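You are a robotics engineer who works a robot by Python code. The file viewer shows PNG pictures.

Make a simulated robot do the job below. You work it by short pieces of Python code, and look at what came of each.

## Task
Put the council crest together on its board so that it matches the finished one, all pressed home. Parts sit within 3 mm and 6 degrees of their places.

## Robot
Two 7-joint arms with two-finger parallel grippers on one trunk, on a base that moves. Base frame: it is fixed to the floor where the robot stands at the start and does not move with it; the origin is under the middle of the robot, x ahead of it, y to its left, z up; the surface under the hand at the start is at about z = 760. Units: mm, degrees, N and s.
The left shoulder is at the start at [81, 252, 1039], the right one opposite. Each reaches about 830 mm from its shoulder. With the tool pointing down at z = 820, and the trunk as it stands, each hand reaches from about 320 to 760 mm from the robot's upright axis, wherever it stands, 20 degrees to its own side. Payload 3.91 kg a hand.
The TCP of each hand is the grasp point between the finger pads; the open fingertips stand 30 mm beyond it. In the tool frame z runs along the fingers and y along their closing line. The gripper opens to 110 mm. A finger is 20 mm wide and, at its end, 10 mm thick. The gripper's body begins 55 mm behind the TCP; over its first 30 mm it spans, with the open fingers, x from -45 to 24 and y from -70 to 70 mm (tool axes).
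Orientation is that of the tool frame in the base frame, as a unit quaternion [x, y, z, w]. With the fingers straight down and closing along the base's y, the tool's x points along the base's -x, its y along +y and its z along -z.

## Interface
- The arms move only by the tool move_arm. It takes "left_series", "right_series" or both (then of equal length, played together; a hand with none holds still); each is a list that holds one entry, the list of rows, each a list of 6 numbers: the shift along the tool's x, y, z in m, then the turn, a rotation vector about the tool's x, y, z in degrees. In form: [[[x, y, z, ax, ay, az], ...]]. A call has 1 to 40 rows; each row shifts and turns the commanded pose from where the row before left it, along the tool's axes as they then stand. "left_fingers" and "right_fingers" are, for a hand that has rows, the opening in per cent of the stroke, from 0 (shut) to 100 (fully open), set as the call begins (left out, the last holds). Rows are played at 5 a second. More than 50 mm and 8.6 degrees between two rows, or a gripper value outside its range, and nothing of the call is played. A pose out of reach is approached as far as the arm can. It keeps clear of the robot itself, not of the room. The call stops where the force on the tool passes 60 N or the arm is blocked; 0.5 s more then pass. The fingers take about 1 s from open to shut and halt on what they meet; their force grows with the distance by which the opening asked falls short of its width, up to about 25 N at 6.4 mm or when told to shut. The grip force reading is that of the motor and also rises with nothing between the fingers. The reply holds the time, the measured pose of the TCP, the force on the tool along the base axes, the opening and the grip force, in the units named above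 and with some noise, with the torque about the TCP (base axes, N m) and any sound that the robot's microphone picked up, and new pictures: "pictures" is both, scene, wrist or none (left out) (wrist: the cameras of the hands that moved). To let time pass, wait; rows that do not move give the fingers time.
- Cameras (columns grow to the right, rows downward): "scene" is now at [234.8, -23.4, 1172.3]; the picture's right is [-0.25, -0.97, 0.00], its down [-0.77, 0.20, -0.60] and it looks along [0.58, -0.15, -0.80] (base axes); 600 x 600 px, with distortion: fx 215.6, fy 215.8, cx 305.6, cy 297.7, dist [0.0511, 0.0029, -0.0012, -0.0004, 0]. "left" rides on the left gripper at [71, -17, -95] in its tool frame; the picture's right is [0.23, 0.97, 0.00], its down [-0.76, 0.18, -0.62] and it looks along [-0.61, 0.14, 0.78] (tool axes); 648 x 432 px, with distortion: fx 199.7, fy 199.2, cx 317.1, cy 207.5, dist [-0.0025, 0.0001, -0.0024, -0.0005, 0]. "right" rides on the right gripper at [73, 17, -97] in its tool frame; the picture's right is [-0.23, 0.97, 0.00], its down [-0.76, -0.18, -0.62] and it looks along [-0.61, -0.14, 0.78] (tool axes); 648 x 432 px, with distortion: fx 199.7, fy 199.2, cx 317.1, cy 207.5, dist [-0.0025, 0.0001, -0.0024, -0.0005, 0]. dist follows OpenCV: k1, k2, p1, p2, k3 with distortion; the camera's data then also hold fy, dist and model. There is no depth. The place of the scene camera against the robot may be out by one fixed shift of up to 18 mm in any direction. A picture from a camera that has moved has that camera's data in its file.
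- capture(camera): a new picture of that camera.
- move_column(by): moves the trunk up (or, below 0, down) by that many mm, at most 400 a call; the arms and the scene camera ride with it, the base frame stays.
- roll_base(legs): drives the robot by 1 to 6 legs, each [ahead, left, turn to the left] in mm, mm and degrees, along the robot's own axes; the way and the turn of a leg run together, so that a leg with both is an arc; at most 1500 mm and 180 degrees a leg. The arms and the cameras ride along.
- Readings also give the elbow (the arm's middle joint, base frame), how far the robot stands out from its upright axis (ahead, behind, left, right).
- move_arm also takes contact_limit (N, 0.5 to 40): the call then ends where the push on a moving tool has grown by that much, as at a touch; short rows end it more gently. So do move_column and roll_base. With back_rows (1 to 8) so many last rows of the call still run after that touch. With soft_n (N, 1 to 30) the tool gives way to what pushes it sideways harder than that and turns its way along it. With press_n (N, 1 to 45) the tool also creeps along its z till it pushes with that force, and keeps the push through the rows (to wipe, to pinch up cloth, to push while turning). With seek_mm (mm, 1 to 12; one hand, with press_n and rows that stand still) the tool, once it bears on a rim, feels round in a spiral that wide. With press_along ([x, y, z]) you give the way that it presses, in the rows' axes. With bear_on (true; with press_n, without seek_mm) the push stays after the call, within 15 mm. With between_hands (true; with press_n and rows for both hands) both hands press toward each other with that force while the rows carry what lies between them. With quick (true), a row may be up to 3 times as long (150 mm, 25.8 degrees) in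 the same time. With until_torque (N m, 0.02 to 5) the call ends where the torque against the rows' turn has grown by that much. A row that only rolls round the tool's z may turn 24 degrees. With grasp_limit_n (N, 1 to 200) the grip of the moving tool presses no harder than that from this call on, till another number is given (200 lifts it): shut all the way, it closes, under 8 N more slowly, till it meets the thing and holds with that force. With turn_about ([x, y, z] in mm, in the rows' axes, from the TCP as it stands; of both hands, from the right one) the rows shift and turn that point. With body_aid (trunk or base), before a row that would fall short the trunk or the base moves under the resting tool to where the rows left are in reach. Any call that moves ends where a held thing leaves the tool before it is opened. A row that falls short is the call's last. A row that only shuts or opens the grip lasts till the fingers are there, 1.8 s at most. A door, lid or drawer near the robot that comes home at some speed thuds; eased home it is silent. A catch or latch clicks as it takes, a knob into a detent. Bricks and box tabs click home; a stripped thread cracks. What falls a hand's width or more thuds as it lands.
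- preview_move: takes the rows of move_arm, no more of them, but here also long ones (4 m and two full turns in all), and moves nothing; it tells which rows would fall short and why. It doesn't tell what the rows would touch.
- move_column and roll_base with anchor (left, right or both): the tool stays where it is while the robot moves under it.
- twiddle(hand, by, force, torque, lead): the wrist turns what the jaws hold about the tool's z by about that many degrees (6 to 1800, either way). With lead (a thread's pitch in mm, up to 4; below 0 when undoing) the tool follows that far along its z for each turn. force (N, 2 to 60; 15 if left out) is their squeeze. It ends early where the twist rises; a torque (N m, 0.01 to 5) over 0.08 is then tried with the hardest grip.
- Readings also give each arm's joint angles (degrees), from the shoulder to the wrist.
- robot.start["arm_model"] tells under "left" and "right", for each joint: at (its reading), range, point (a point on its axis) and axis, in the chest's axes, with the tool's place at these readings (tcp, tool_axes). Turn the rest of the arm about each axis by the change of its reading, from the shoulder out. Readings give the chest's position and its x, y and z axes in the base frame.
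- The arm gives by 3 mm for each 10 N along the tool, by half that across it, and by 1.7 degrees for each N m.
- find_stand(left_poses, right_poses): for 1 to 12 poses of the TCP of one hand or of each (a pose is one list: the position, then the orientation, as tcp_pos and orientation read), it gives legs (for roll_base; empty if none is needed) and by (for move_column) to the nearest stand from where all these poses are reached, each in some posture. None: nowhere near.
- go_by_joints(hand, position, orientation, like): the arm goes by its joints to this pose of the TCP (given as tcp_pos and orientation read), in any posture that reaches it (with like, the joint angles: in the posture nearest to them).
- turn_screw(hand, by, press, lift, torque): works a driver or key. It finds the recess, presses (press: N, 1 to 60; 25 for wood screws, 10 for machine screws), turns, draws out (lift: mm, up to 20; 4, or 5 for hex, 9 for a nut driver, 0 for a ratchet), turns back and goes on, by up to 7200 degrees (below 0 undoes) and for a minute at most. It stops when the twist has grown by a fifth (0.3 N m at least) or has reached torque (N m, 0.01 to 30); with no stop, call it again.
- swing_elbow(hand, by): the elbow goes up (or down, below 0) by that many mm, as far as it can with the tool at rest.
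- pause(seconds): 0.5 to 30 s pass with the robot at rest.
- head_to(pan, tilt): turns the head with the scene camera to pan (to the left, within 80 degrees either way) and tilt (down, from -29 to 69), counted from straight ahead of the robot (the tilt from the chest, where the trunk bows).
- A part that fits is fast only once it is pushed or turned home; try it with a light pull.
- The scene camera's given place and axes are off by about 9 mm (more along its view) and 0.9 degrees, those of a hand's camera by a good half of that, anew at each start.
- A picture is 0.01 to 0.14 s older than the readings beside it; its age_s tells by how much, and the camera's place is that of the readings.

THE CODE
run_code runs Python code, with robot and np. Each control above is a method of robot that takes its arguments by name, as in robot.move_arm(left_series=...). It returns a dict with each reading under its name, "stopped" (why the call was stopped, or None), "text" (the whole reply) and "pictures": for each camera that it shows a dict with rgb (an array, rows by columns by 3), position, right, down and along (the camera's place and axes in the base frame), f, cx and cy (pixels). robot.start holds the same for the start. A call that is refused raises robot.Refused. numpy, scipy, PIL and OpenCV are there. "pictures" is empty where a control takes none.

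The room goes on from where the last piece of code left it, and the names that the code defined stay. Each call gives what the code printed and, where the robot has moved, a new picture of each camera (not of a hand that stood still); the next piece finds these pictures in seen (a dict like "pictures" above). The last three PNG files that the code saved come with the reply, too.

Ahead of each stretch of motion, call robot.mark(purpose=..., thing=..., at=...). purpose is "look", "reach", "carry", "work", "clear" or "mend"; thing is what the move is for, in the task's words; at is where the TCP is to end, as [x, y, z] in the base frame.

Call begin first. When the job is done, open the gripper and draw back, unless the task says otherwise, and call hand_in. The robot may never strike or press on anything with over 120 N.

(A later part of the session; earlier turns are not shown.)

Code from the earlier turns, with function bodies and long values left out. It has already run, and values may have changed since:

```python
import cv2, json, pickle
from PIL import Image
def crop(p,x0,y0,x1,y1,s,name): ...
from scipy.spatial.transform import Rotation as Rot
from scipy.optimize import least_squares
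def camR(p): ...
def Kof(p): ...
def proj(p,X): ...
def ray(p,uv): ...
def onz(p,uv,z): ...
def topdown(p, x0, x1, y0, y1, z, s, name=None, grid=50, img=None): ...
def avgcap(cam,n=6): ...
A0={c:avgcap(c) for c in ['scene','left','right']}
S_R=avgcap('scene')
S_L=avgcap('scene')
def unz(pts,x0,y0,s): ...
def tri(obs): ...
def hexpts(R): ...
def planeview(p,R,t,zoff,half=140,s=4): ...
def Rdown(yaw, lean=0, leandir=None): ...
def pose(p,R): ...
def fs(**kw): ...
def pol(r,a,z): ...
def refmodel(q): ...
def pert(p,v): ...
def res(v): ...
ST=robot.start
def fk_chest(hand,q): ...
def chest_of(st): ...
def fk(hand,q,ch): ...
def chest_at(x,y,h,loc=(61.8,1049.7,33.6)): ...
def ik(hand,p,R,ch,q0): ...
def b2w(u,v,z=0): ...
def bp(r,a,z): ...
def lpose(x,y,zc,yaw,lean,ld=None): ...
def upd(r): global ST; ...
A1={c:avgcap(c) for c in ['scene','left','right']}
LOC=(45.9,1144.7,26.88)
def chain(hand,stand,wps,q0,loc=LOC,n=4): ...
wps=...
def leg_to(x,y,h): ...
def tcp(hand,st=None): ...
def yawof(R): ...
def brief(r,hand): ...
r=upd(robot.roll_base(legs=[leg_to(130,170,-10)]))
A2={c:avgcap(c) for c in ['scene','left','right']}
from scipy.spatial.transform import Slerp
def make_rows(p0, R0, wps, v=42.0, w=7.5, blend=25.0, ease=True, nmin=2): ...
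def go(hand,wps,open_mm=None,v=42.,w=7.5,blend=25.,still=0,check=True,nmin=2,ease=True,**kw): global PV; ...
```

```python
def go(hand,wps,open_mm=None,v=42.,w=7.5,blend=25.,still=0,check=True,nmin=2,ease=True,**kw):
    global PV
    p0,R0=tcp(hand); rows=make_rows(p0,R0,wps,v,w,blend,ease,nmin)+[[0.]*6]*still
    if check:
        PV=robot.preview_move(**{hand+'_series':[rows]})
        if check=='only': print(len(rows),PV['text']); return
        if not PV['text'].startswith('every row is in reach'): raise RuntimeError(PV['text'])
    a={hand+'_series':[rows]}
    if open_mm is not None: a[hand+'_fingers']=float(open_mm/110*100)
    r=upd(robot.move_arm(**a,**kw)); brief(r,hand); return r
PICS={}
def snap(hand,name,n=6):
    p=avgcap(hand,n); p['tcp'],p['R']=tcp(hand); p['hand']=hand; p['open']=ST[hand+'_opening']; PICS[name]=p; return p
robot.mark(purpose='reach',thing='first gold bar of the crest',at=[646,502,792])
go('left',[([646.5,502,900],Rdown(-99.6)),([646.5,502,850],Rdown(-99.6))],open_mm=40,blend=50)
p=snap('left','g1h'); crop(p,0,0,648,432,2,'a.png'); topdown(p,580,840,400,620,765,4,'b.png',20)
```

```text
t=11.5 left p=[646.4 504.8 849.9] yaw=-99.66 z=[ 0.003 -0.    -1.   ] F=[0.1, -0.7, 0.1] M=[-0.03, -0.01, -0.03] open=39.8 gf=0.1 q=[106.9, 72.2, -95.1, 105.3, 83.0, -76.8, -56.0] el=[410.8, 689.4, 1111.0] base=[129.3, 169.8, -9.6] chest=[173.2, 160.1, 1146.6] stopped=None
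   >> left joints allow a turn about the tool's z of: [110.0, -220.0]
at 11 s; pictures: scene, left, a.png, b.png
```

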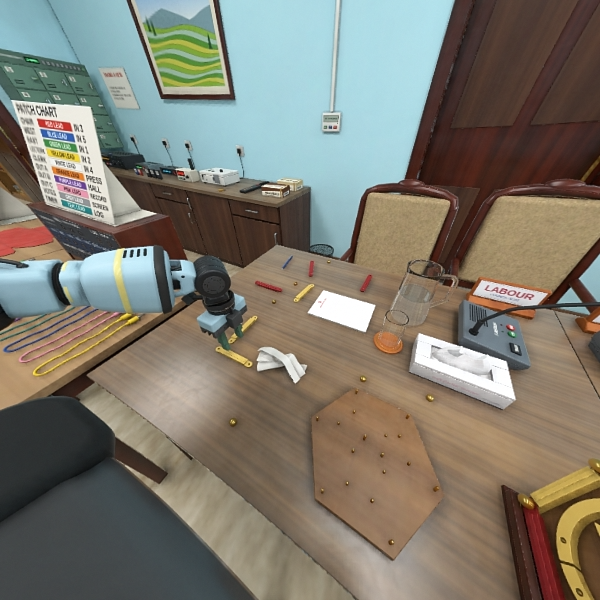

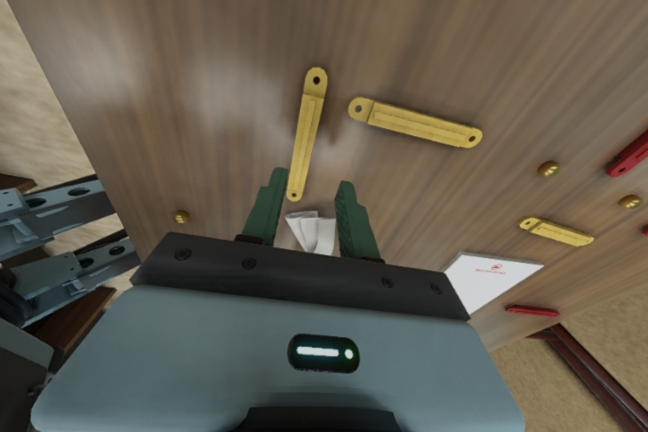

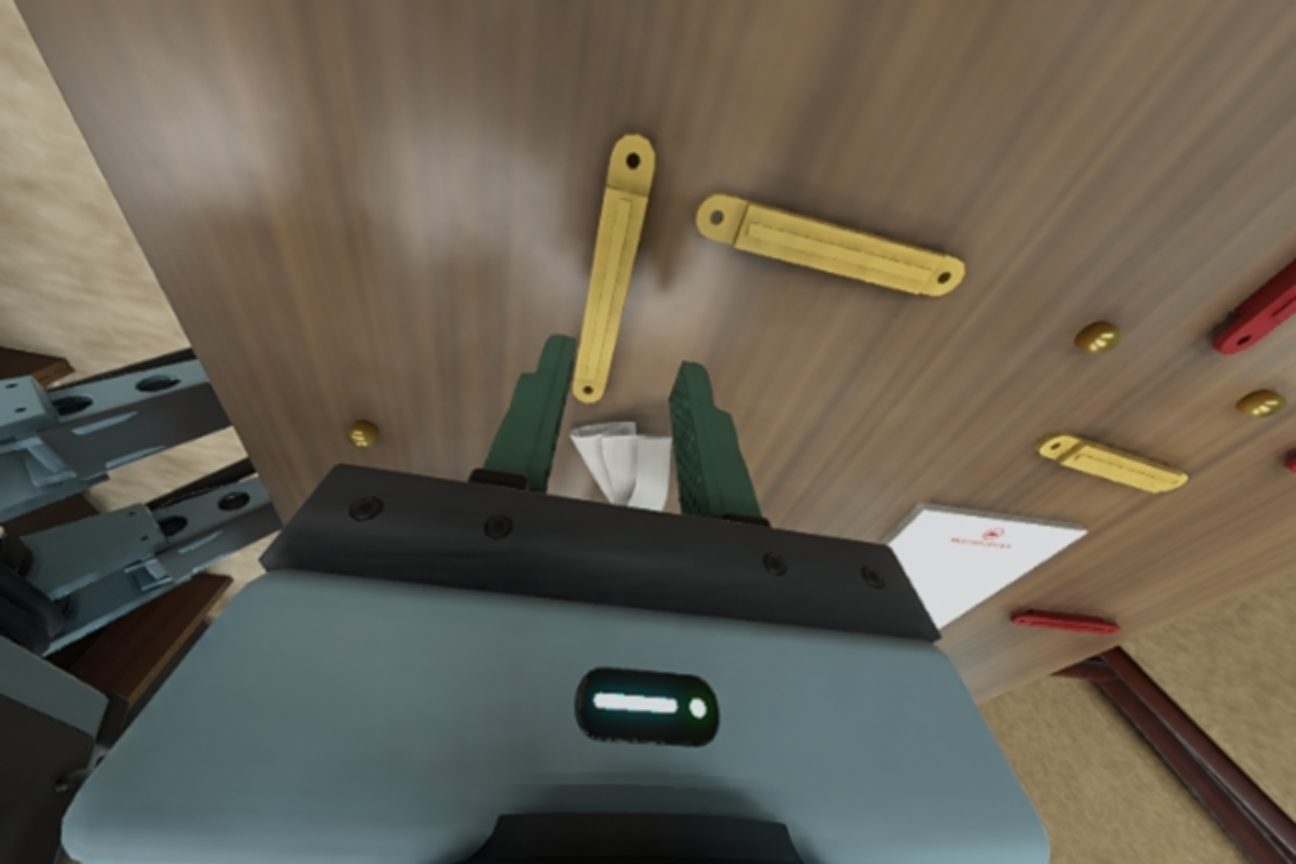

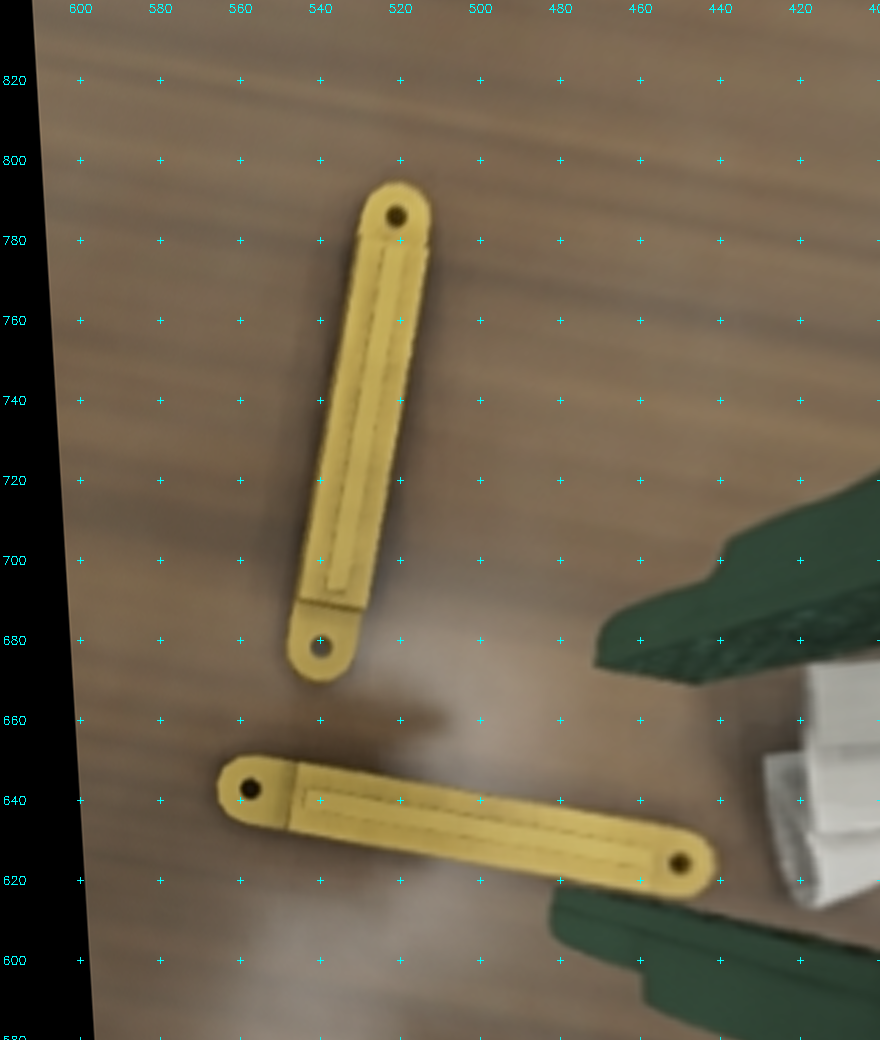

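```python
for nm,A,st in [('A0',A0,robot.start),('A1',A1,None),('A2',A2,None)]:
    for c in ['left','right','scene']:
        A[c]['hand']=c; PICS[nm+c]=A[c]
S_L['hand']='scene';S_R['hand']='scene';PICS['SL']=S_L;PICS['SR']=S_R
def sheet(items,half=10,s=10,cols=6,name='a.png'):
    tiles=[]
    for lab,p,uv,*more in items:
        u,v=uv; M=np.array([[1/s,0,u-half+.5/s],[0,1/s,v-half+.5/s]])
        t=cv2.warpAffine(p['rgb'],M,(2*half*s,2*half*s),flags=cv2.INTER_CUBIC|cv2.WARP_INVERSE_MAP)
        cv2.drawMarker(t,(half*s,half*s),(0,255,255),cv2.MARKER_CROSS,9,1)
        for m in more:
            for q in np.atleast_2d(m): cv2.circle(t,(int(round((q[0]-u+half)*s-.5)),int(round((q[1]-v+half)*s-.5))),1,(255,0,255),-1)
        cv2.putText(t,lab,(2,12),cv2.FONT_HERSHEY_SIMPLEX,.42,(255,255,255),1); tiles.append(t)
    while len(tiles)%cols: tiles.append(np.zeros_like(tiles[0]))
    Image.fromarray(np.vstack([np.hstack(tiles[i:i+cols]) for i in range(0,len(tiles),cols)])).save(name)
def patch(p,uv,half,s=8):
    u,v=uv; M=np.array([[1/s,0,u-half],[0,1/s,v-half]]); n=int(2*half*s)+1
    t=cv2.warpAffine(p['rgb'].astype(np.float32),M,(n,n),flags=cv2.INTER_CUBIC|cv2.WARP_INVERSE_MAP)
    g=np.arange(n)/s-half; U,V=np.meshgrid(g+u,g+v); return t,U,V
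def darkc(p,uv,r):
    uv=np.array(uv,float)
    for it in range(6):
        t,U,V=patch(p,uv,r*1.7); g=t[...,0]+t[...,1]; d=np.hypot(U-uv[0],V-uv[1])
        bg=np.median(g[(d>r*1.35)&(d<r*1.7)]); lo=np.percentile(g[d<r],25)
        w=np.clip(((bg-g)/(bg-lo+1e-6)-.25)*2,0,1)*(d<r*1.45)
        uv=np.array([(w*U).sum(),(w*V).sum()])/w.sum()
    return uv
def corner(p,uv,w=3):
    g=cv2.cvtColor(p['rgb'],cv2.COLOR_RGB2GRAY).astype(np.float32)
    return cv2.cornerSubPix(g,np.array([[uv]],np.float32),(w,w),(-1,-1),(3,40,1e-3))[0,0].astype(float)
def ballc(p,uv,r):
    uv=np.array(uv,float)
    for it in range(6):
        t,U,V=patch(p,uv,r*1.8); d=np.hypot(U-uv[0],V-uv[1])
        g=(t[...,1]-t[...,2])/(t[...,1]+t[...,2]+10); bg=np.median(g[(d>r*1.5)]); hi=np.percentile(g[d<r],70)
        m=((g>(bg+hi)/2)&(d<r*1.5)).astype(np.uint8)
        cs,_=cv2.findContours(m,cv2.RETR_EXTERNAL,cv2.CHAIN_APPROX_NONE); c=cv2.convexHull(max(cs,key=cv2.contourArea)); mm=cv2.moments(c)
        uv=np.array([U[0,0]+mm['m10']/mm['m00']/8,V[0,0]+mm['m01']/mm['m00']/8])
    return uv
OBS={}
def add(view,name,uv,sig=.25): OBS[(view,name)]=(np.array(uv,float),sig)
g=PICS['g1h']
for n,uv,r in [('g1a',(316,80),4),('g1b',(293.5,194.5),2.5),('g2a',(358,108.5),3.5),('g2b',(472,138),3),('g3a',(527,222.5),2)]: add('g1h',n,darkc(g,uv,r),.15)
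for n,uv,r in [('bNear',(181,216),7),('b895',(548.5,168.5),9),('b1025',(630,201),9)]: add('g1h',n,ballc(g,uv,r),.5)
for n,uv in [('pNL',(460.5,251.5)),('pFL',(543,265))]: add('g1h',n,corner(g,uv),.4)
g=PICS['A2left']
for n,X in [('g1a',(656,558,765)),('g1b',(637,446,765)),('g2a',(693,540,765)),('g2b',(805,520.5,765))]: add('A2left',n,darkc(g,proj(g,X)[0],1.3),.2)
for v in ['A0left','A1left']:
    g=PICS[v]
    for n,X in [('g1a',(655,558,765)),('g1b',(637,446,765)),('g2a',(693,540,765))]: add(v,n,darkc(g,proj(g,X)[0],1.3),.25)
for v in ['A0left','A1left','A2left']:
    g=PICS[v]
    for n,X in [('bNear',(494,404,766)),('b690L',(690,138,766)),('b690R',(692,-20,766)),('b895',(897,493,766))]:
        if (v,n) in [('A2left','bNear'),('A0left','b895'),('A1left','b895')]: continue
        add(v,n,ballc(g,proj(g,X)[0],3.8 if n!='b895' else 3),.4)
    for n,X in [('pNL',(885,353,762)),('pNR',(857,147,762))]: add(v,n,corner(g,proj(g,X)[0]),.4)
g=PICS['A2left']; add('A2left','pFL',corner(g,(337,209)),.4)
sheet([(f'{v} {n}',PICS[v],uv) for (v,n),(uv,_) in OBS.items()],12,8,8)
crop(PICS['g1h'],230,150,400,270,8,'b.png')
```

```text
at 11 s; pictures: a.png, b.png
```

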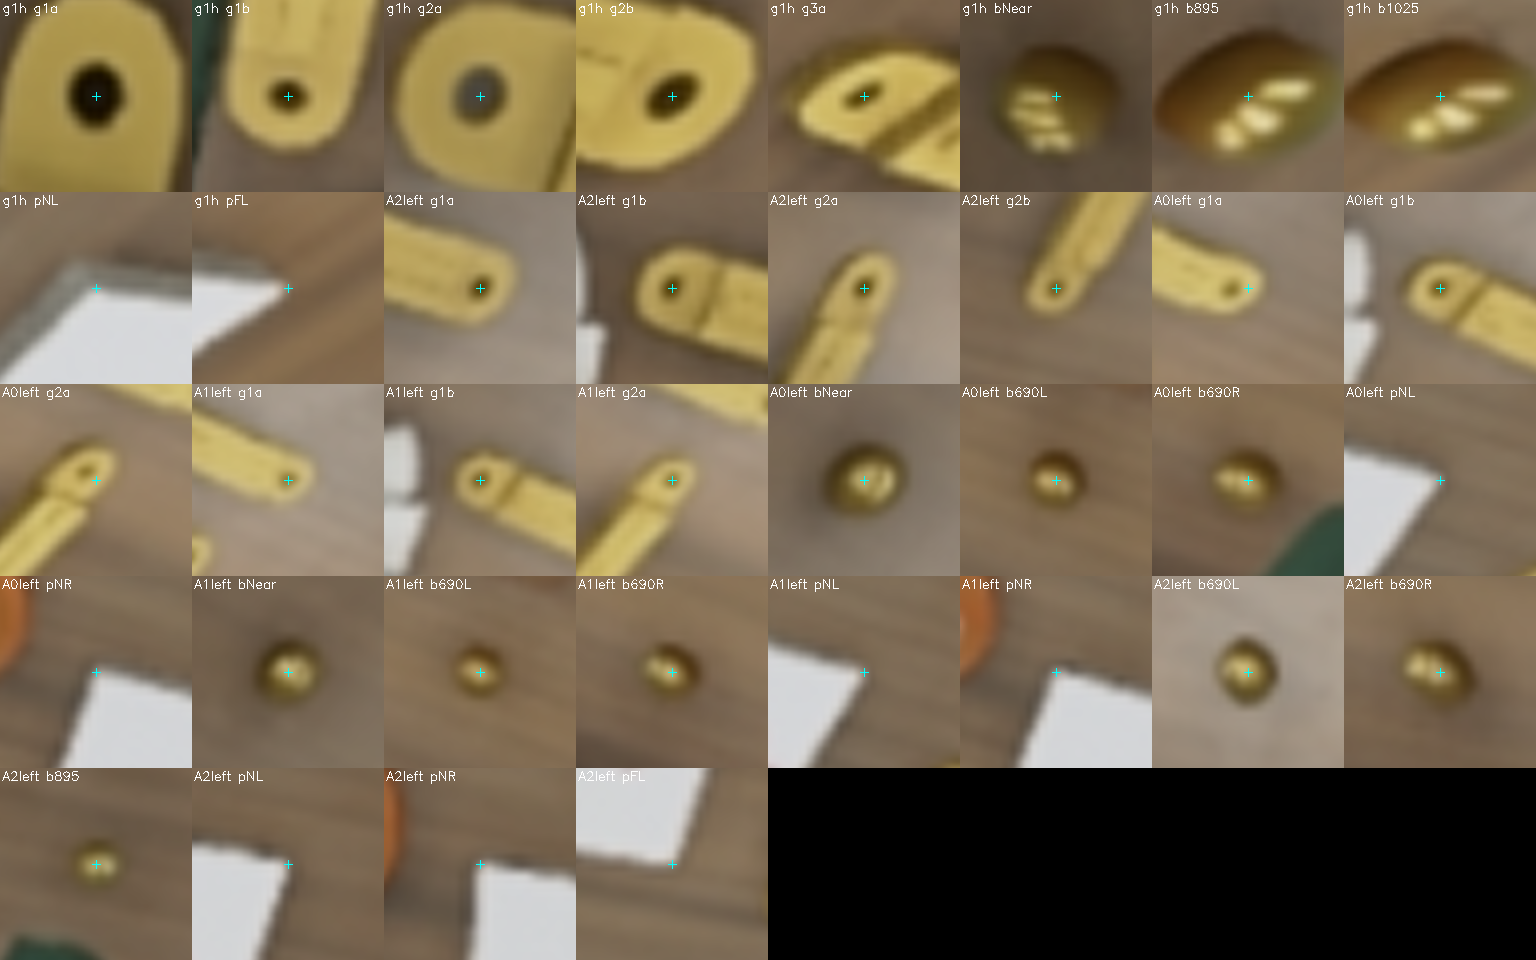

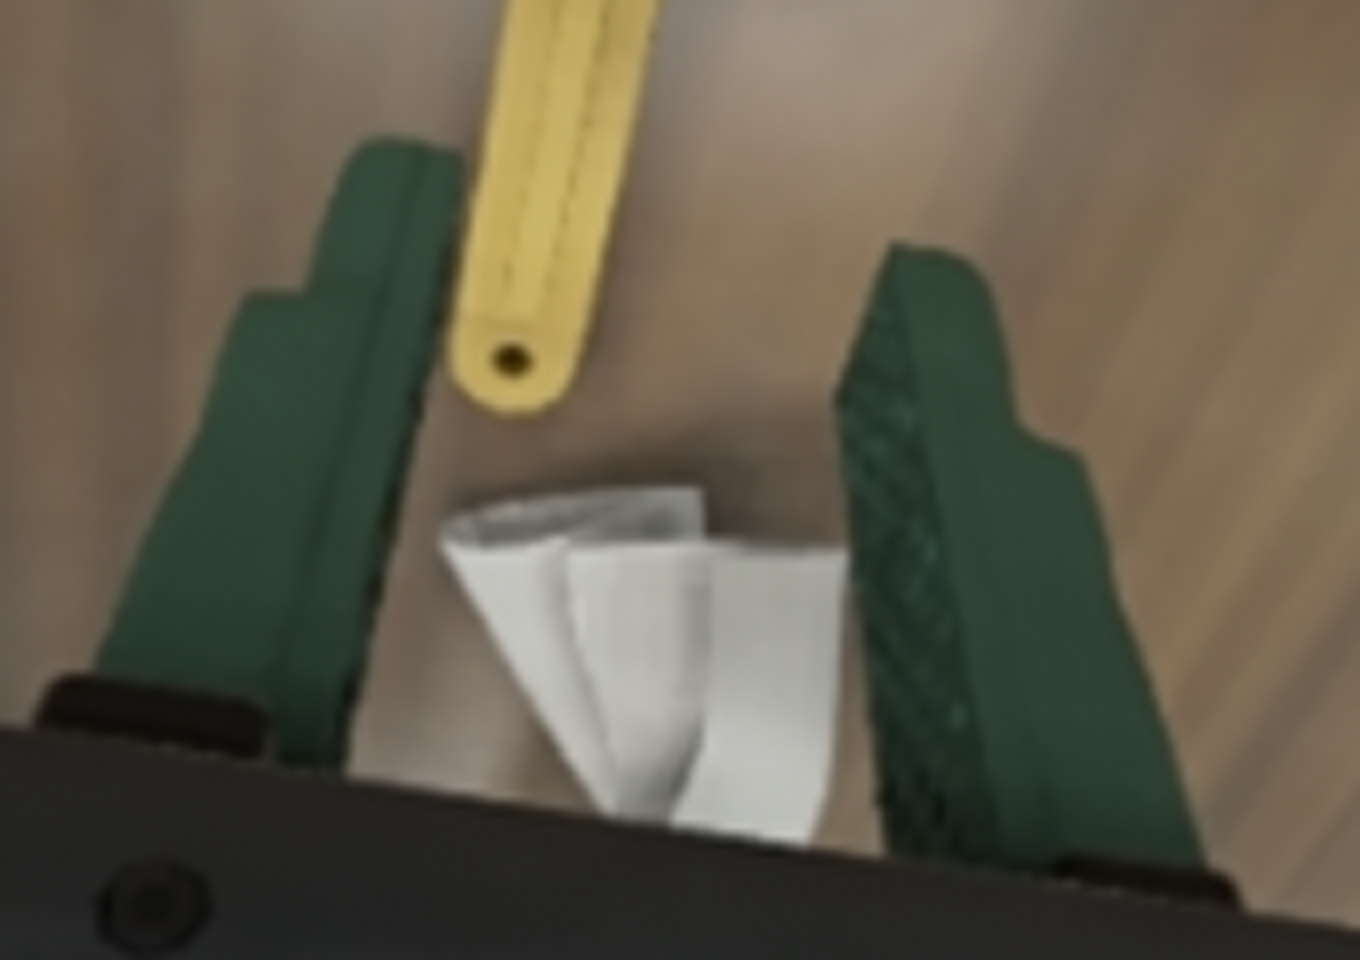

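```python
g=PICS['A0left']
add('A0left','g1a',darkc(g,OBS[('A0left','g1a')][0]+[-2.1,0],1.3),.25); add('A0left','g2a',darkc(g,OBS[('A0left','g2a')][0]+[-1.2,-1.1],1.2),.25)
def toolcam(p):
    q=dict(p); Rt=p['R'].as_matrix(); q['position']=Rt.T@(p['position']-p['tcp']); q['right'],q['down'],q['along']=camR(p)@Rt; return q
for nm,c in [('A0left','left'),('A0right','right')]:
    PICS[nm]['tcp'],PICS[nm]['R']=tcp(c,robot.start)
for nm in ['g1h','A0left','A0right']:
    q=toolcam(PICS[nm]); print(nm,q['position'].round(2),camR(q).round(4).tolist())
crop(PICS['A0left'],200,140,420,240,7,'a.png'); crop(PICS['A0right'],200,125,440,235,6,'b.png')
```

```text
g1h [ 69.64 -16.24 -94.83] [[0.2256, 0.9742, -0.0003], [-0.7624, 0.1764, -0.6225], [-0.6065, 0.1407, 0.7826]]
A0left [ 70.4  -16.99 -95.57] [[0.2282, 0.9736, -0.0016], [-0.7617, 0.1775, -0.6232], [-0.6065, 0.1434, 0.7821]]
A0right [ 72.9  17.5 -98.2] [[-0.2269, 0.9739, -0.0003], [-0.761, -0.1775, -0.624], [-0.6078, -0.1414, 0.7814]]
at 11 s; pictures: a.png, b.png
```

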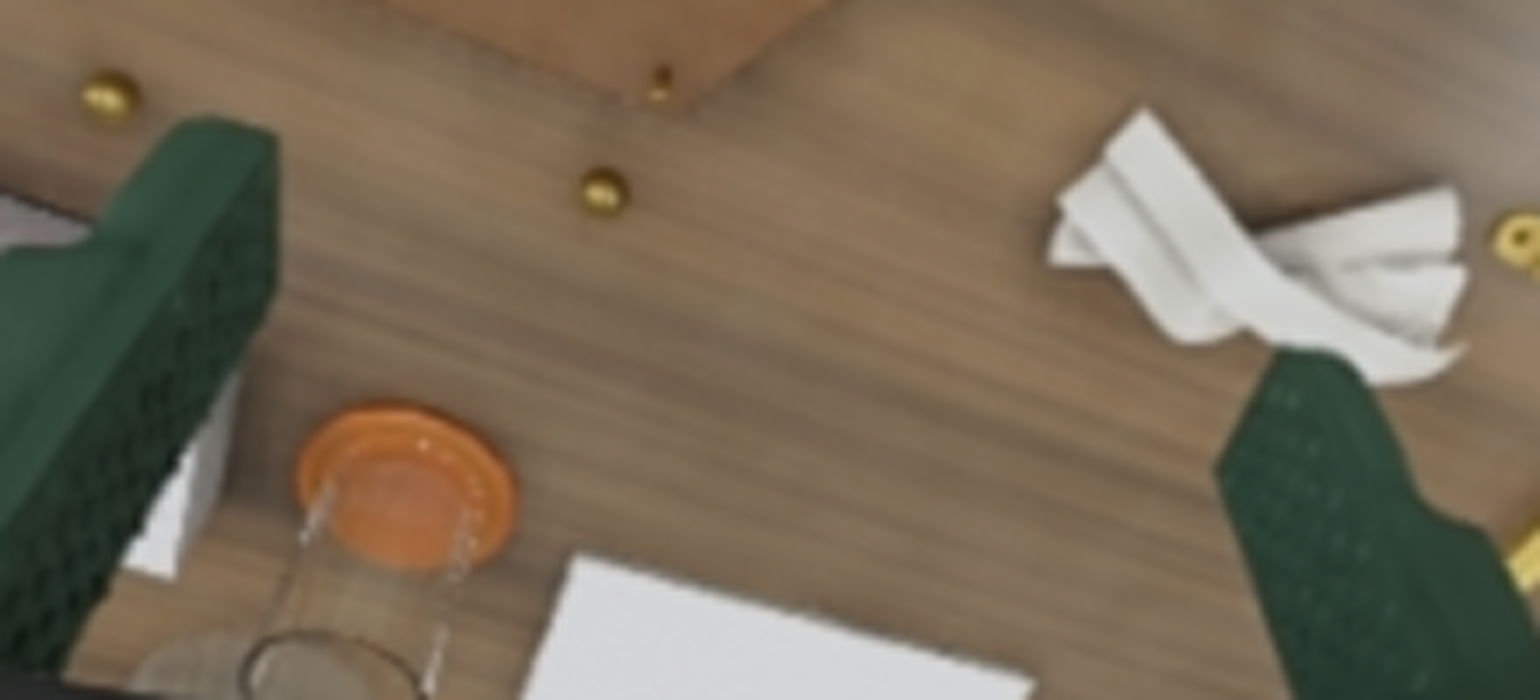

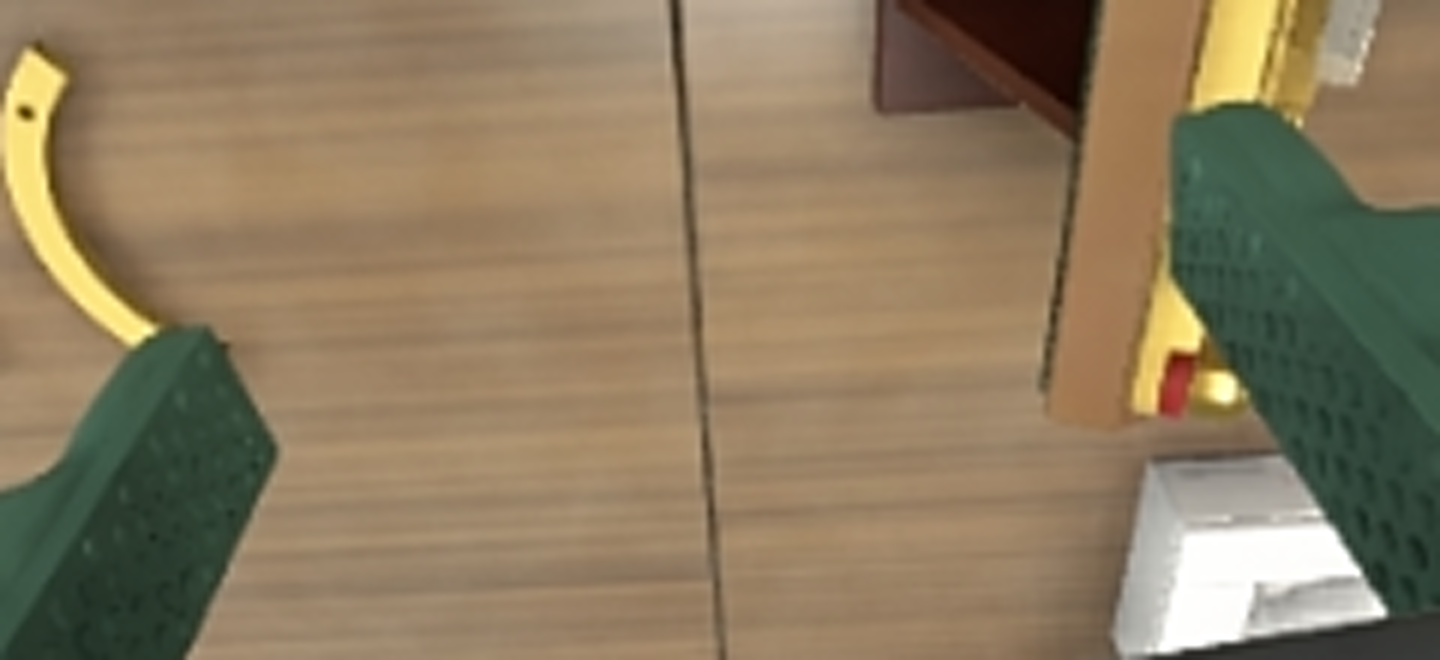

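```python
NOM={'left':dict(PICS['A0left']),'right':dict(PICS['A0right'])}
for h,sg,pos in [('left',1,[70.7,-16.8,-95.3]),('right',-1,[73,17.2,-97.4])]:
    q=NOM[h]; q['position']=np.array(pos); q['right']=np.array([.2269*sg,.9739,0]); q['down']=np.array([-.7618,.1775*sg,-.623]); q['along']=np.array([-.6068,.1414*sg,.7822])
FING={'left':[((1,1,39.8),unz((893,243),230,150,8)),((-1,1,39.8),unz((835,398),230,150,8)),((1,-1,39.8),unz((464,153),230,150,8)),
  ((1,-1,110.2),unz((279,137),200,140,7)),((-1,-1,110.2),unz((279,292),200,140,7)),((1,1,110.2),unz((1279,345),200,140,7)),((-1,1,110.2),unz((1215,468),200,140,7))],
 'right':[((1,-1,110.1),unz((208,325),200,125,6)),((-1,-1,110.1),unz((279,452),200,125,6)),((1,1,110.1),unz((1172,119),200,125,6)),((-1,1,110.1),unz((1172,275),200,125,6))]}
CAL={'left':np.zeros(6),'right':np.zeros(6),'scene':np.zeros(6)}; PTS={}
def cal(p): return pert(p,CAL[p['hand']])
def BA(hand,extra=None,vs=(0.08,0.4),verbose=True,fing=True):
    obs={k:v for k,v in OBS.items() if PICS[k[0]]['hand']==hand}
    from collections import Counter
    cnt=Counter(n for _,n in obs); pn=[n for n in cnt if cnt[n]>=2]; obs={k:v for k,v in obs.items() if k[1] in pn}
    views=sorted({v for v,_ in obs}); X0=np.array([tri([(cal(PICS[v]),uv) for (v,m),(uv,_) in obs.items() if m==n]) for n in pn])
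    byv={v:([pn.index(m) for (w,m) in obs if w==v],np.array([uv for (w,m),(uv,_) in obs.items() if w==v]),np.array([s for (w,m),(_,s) in obs.items() if w==v])) for v in views}
    nv=len(views)
    def f(x):
        c=x[:6];fw,fz,fo=x[6:9];V=x[9:9+6*nv].reshape(-1,6);X=x[9+6*nv:].reshape(-1,3);o=[]
        for i,v in enumerate(views):
            id_,uv,sg=byv[v]; o.append(((proj(pert(PICS[v],c+V[i]),X[id_])-uv)/sg[:,None]).ravel())
        if hand in FING and fing:
            Q=np.array([[a*fw,b*(op/2+fo),fz] for (a,b,op),_ in FING[hand]]); o.append(((proj(pert(NOM[hand],c),Q)-np.array([u for _,u in FING[hand]]))/.4).ravel())
        o+= [(V/np.array([vs[0]]*3+[vs[1]]*3)).ravel(),c/np.array([.6]*3+[5]*3),[(fw-9.5)/1.5,(fz-30)/.7,fo/.7]]
        if extra: o.append(extra(dict(zip(pn,X))))
        return np.concatenate(o)
    s=least_squares(f,np.r_[CAL[hand],9.5,30,0,np.zeros(6*nv),X0.ravel()],loss='soft_l1',f_scale=2)
    sd=np.sqrt(np.diag(np.linalg.pinv(s.jac.T@s.jac))); CAL[hand]=s.x[:6]; X=s.x[9+6*nv:].reshape(-1,3); V=s.x[9:9+6*nv].reshape(-1,6)
    PTS.update(dict(zip(pn,X)))
    print('cal',s.x[:9].round(2),'sd',sd[:9].round(2),'rms',np.sqrt(np.mean(s.fun**2)).round(2))
    if hand in NOM: print('cam in tool',pert(NOM[hand],CAL[hand])['position'].round(2))
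    if verbose:
        for i,v in enumerate(views):
            id_,uv,sg=byv[v]; e=proj(pert(PICS[v],s.x[:6]+V[i]),X[id_])-uv; print(v,V[i].round(2),'rms px',np.sqrt((e**2).mean()).round(2),'worst',pn[id_[np.argmax((e**2).sum(1))]],np.abs(e).max().round(2))
        for n,x,d in zip(pn,X,sd[9+6*nv:].reshape(-1,3)): print(n,x.round(1),d.round(1))
    return s
def ex(P): return np.array([(P['g1a'][2]-P[k][2])/.2 for k in ['g1b','g2a','g2b']])
s=BA('left',ex); print(np.linalg.norm(PTS['g1a']-PTS['g1b']),np.linalg.norm(PTS['g2a']-PTS['g2b']))
print(seen['left']['position'],PICS['g1h']['position'])
```

```text
cal [  0.25  -0.2    0.11   3.72  -4.09 -15.07   9.54  30.08   0.86] sd [0.14 0.11 0.13 0.34 0.59 1.17 0.16 0.7  0.29] rms 0.45
cam in tool [  83.81  -16.04 -104.54]
A0left [-0.06 -0.06  0.    0.15 -0.14  0.01] rms px 0.08 worst pNL 0.19
A1left [ 0.02 -0.   -0.02  0.03  0.05 -0.01] rms px 0.14 worst pNL 0.44
A2left [ 0.04  0.06  0.01 -0.11  0.13  0.  ] rms px 0.07 worst pNR 0.14
g1h [ 0.   -0.01  0.04  0.    0.03  0.04] rms px 0.05 worst bNear 0.14
g1a [646.1 568.1 763.6] [0.5 0.7 1.3]
g1b [626.8 453.9 763.5] [0.5 0.7 1.3]
g2a [683.9 549.5 763.6] [0.5 0.7 1.3]
g2b [798.2 530.1 763.6] [0.7 0.7 1.3]
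bNear [483.7 410.9 762.1] [0.7 0.9 1.4]
b895 [900.1 503.6 762.4] [1.6 1.  1.8]
pNL [878.3 360.9 766.1] [1.1 1.  1.7]
pFL [1024.6  340.7  766.6] [2.  1.5 2.1]
b690L [684.6 140.5 761.5] [1.5 0.9 3.4]
b690R [687.8 -19.9 761.2] [1.9 1.6 3.5]
pNR [850.  152.1 766.3] [3.  1.1 4.2]
115.86231452541605 115.93682564487483
[641.8 576.2 944.7] [641.8 576.2 944.7]
at 11 s; pictures: none, as the robot has not moved
```

```python
def camtool(p):
    # tool pose implied by the camera's given pose
    n=NOM[p['hand']]; Rt=camR(p).T@camR(n); return p['position']-Rt@n['position'],Rot.from_matrix(Rt)
def rel(hand,p,target,R):
    # wanted tool pose (camera-implied frame) -> pose in terms of the TCP reading
    pc,Rc=camtool(p); pr,Rr=tcp(hand); return (pr+(np.array(target)-pc),R*Rc.inv()*Rr)
p=PICS['g1h']; print(camtool(p)[0],yawof(camtool(p)[1]))
c=(PTS['g1a']+PTS['g1b'])/2; d=PTS['g1a']-PTS['g1b']; yaw=np.degrees(np.arctan2(d[1],d[0]))-180; print(c,yaw)
robot.mark(purpose='reach',thing='first gold bar of the crest',at=[c[0],c[1],792.5])
go('left',[rel('left',p,[c[0],c[1],820],Rdown(yaw)),rel('left',p,[c[0],c[1],792.5],Rdown(yaw))],v=25)
p=snap('left','g1d'); print(camtool(p)[0],yawof(camtool(p)[1]))
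items=[]
for n,r in [('g1a',5),('g1b',3),('g2a',4.5),('g2b',4.5)]:
    uv=proj(cal(p),PTS[n])[0]; u2=darkc(p,uv,r); add('g1d',n,u2,.15); items.append((n,p,u2,uv)); print(n,u2-uv)
sheet(items,14,10,4,'b.png'); crop(p,160,0,560,290,3,'a.png')
```

```text
[646.69829809 503.71437881 849.38650989] -99.73242443098228
[636.44249248 510.99660342 763.5292051 ] -99.6021826180828
t=12.9 left p=[635.9 510.6 793.6] yaw=-99.66 z=[ 0.003 -0.    -1.   ] F=[0.4, -0.3, 0.0] M=[0.03, -0.01, 0.01] open=39.8 gf=0.0 q=[100.3, 71.6, -97.0, 103.4, 79.1, -69.3, -55.9] el=[407.4, 687.2, 1095.4] base=[129.3, 169.8, -9.6] chest=[173.2, 160.1, 1146.6] stopped=None
   >> left joints allow a turn about the tool's z of: [110.0, -230.0]
[635.00127254 511.44455653 794.24500068] -99.63650818187294
g1a [-1.33933988 -0.25305024]
g1b [-0.96932141  0.53774734]
g2a [-0.78968612  0.06398829]
g2b [0.40351669 0.31972122]
at 13 s; pictures: scene, left, b.png, a.png
```

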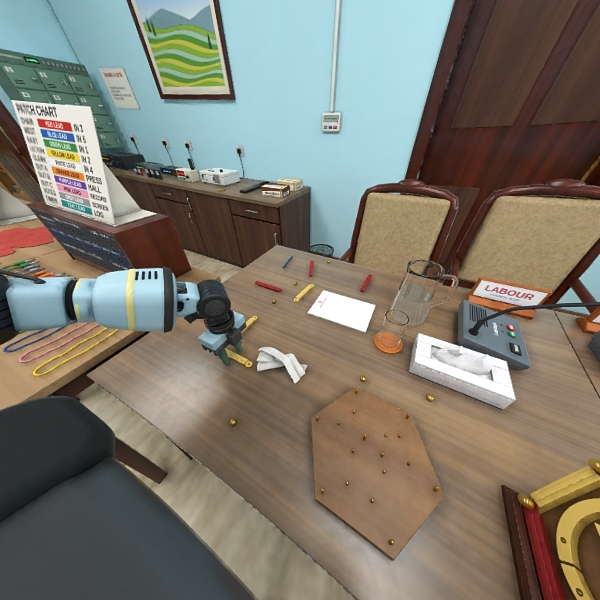

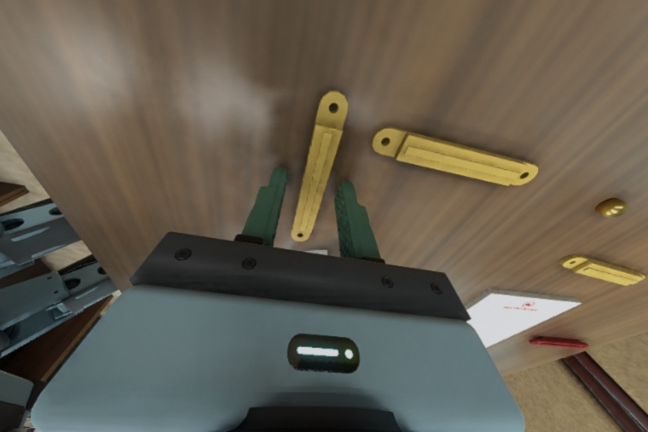

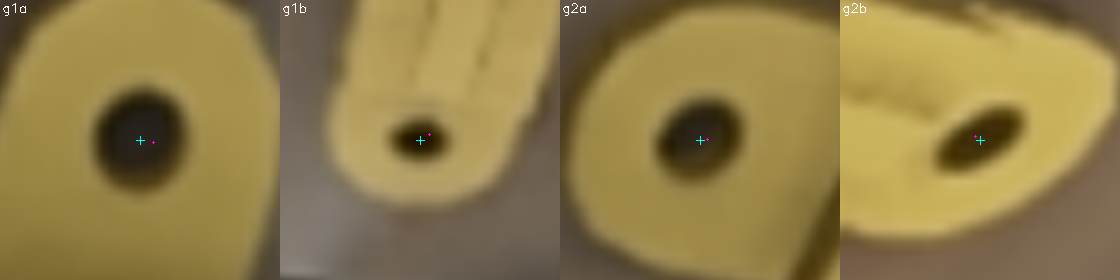

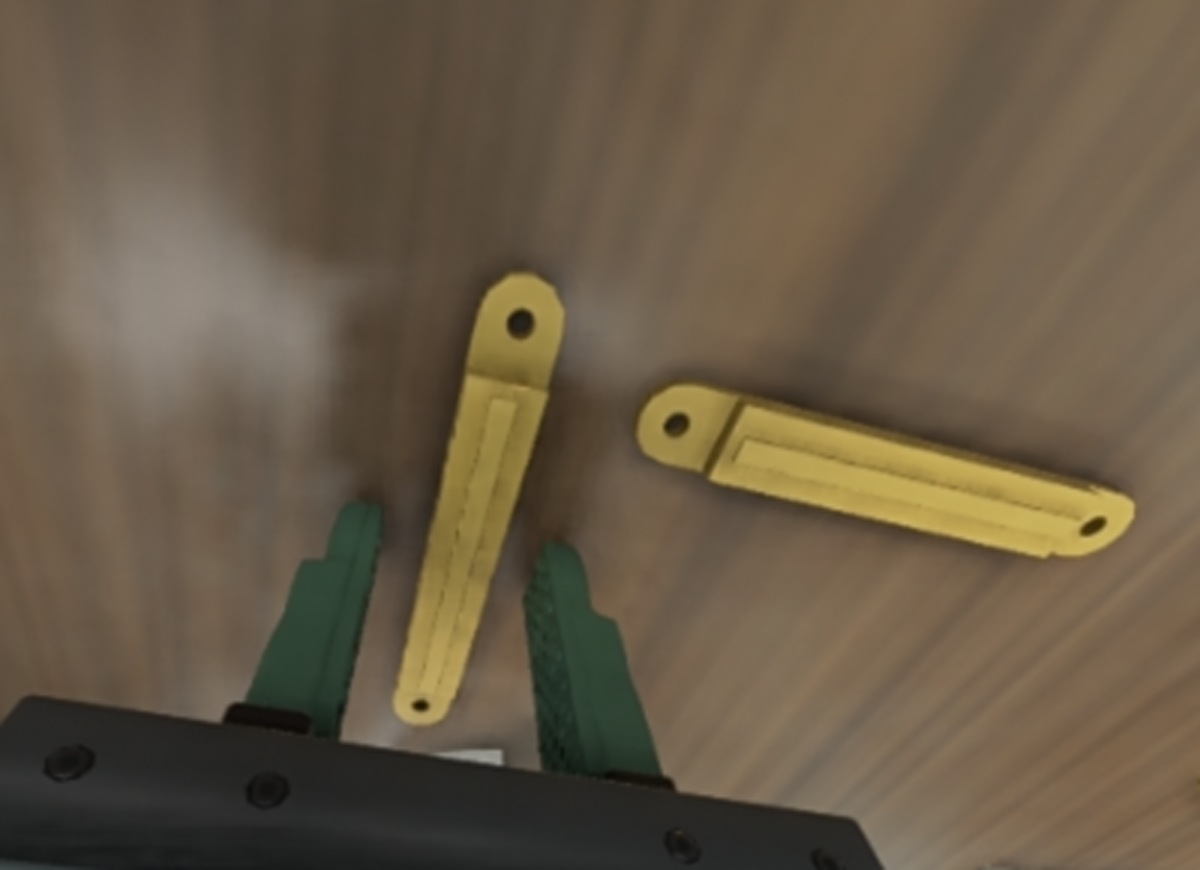

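```python
s=BA('left',ex); print(np.linalg.norm(PTS['g1a']-PTS['g1b']),np.linalg.norm(PTS['g2a']-PTS['g2b']))
r=upd(robot.move_arm(left_series=[[[0,0,.001,0,0,0],[0,0,.001,0,0,0],[0]*6,[0]*6,[0]*6]],left_fingers=0,pictures='wrist')); brief(r,'left')
q=r['pictures']['left']; q['hand']='left'; print('reply cam',camtool(q)[0],yawof(camtool(q)[1]))
p=snap('left','g1c'); print(camtool(p)[0],yawof(camtool(p)[1])); crop(p,160,0,560,290,3,'a.png')
```

```text
cal [  0.22  -0.24   0.14   3.61  -4.04 -14.78   9.51  30.08   0.79] sd [0.13 0.1  0.12 0.34 0.57 1.16 0.16 0.7  0.29] rms 0.48
cam in tool [  83.56  -16.09 -104.34]
A0left [-0.05 -0.08 -0.01  0.18 -0.12 -0.02] rms px 0.07 worst pNL 0.17
A1left [ 0.03 -0.02 -0.02  0.06  0.07 -0.01] rms px 0.14 worst pNL 0.45
A2left [ 0.03  0.04  0.   -0.08  0.11 -0.03] rms px 0.07 worst pFL 0.15
g1d [-0.01  0.02  0.01  0.44 -0.11  0.55] rms px 0.03 worst g2b 0.05
g1h [ 0.01 -0.    0.05 -0.41  0.18 -0.32] rms px 0.05 worst bNear 0.13
g1a [645.6 568.1 764. ] [0.4 0.6 1.2]
g1b [626.4 454.  763.9] [0.4 0.6 1.2]
g2a [683.3 549.5 764. ] [0.5 0.6 1.2]
g2b [797.5 530.2 764. ] [0.7 0.7 1.2]
bNear [483.5 410.9 762.4] [0.6 0.9 1.3]
b895 [899.3 503.8 762.8] [1.5 1.  1.8]
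pNL [877.7 361.3 766.4] [1.  0.9 1.6]
pFL [1023.8  341.3  766.9] [1.9 1.5 2. ]
b690L [684.5 140.9 761.6] [1.5 0.8 3.4]
b690R [687.8 -19.4 761.2] [1.8 1.6 3.4]
pNR [849.7 152.6 766.3] [3.  1.1 4.2]
115.72341986246651 115.82881451830498
t=14.0 left p=[636.2 510.7 793.3] yaw=-99.49 z=[-0.007 -0.004 -1.   ] F=[0.8, 0.5, 4.3] M=[0.01, 0.03, 0.03] open=17.0 gf=25.0 q=[100.3, 71.4, -96.9, 102.9, 79.8, -69.6, -56.5] el=[412.2, 685.7, 1096.5] base=[129.3, 169.8, -9.6] chest=[172.8, 160.0, 1146.6] stopped=None
   >> left joints allow a turn about the tool's z of: [110.0, -230.0]
reply cam [635.84615394 511.67006154 793.31356842] -99.58121826384617
[635.84615394 511.67006154 793.31356842] -99.58121826384617
at 14 s; pictures: scene, left, a.png
```

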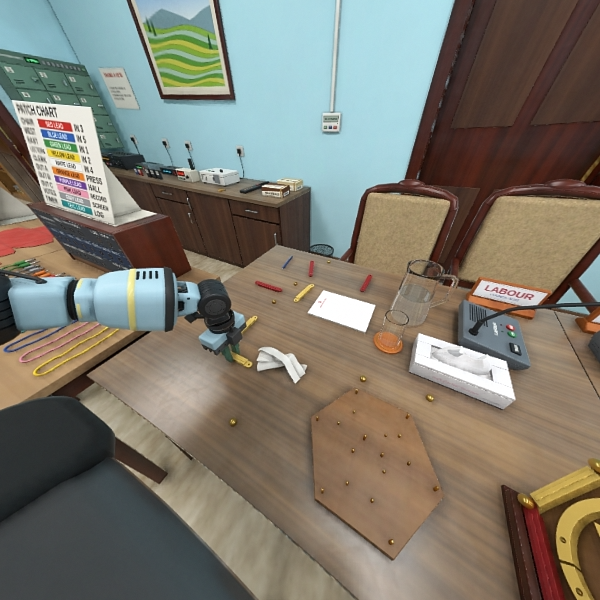

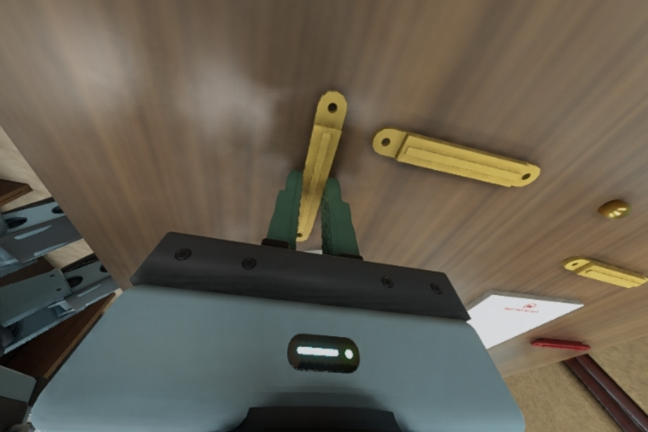

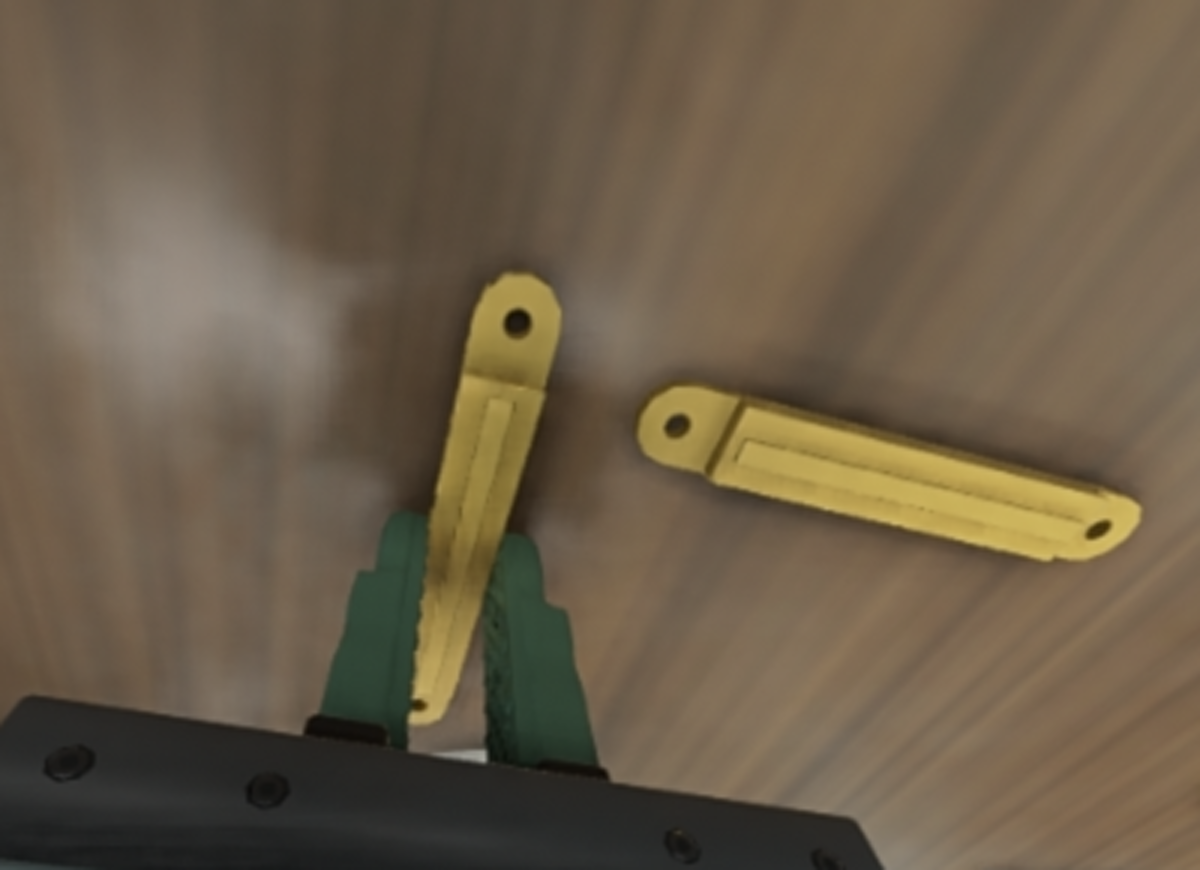

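```python
a=topdown(cal(PICS['A0left']),390,670,-30,250,775,4,'a.png',20); b=topdown(cal(PICS['A1left']),390,670,-30,250,775,4,'b.png',20); c=topdown(cal(PICS['A2left']),390,670,-30,250,775,4,'c.png',20)
p=PICS['g1c']
for n,r in [('g2a',4.5),('g2b',4.5)]:
    uv=proj(cal(p),PTS[n])[0]; u2=darkc(p,uv,r); add('g1c',n,u2,.15); print(n,u2-uv)
```

```text
g2a [ 0.15425817 -0.74241822]
g2b [ 0.29352895 -0.73972381]
at 14 s; pictures: a.png, b.png, c.png
```

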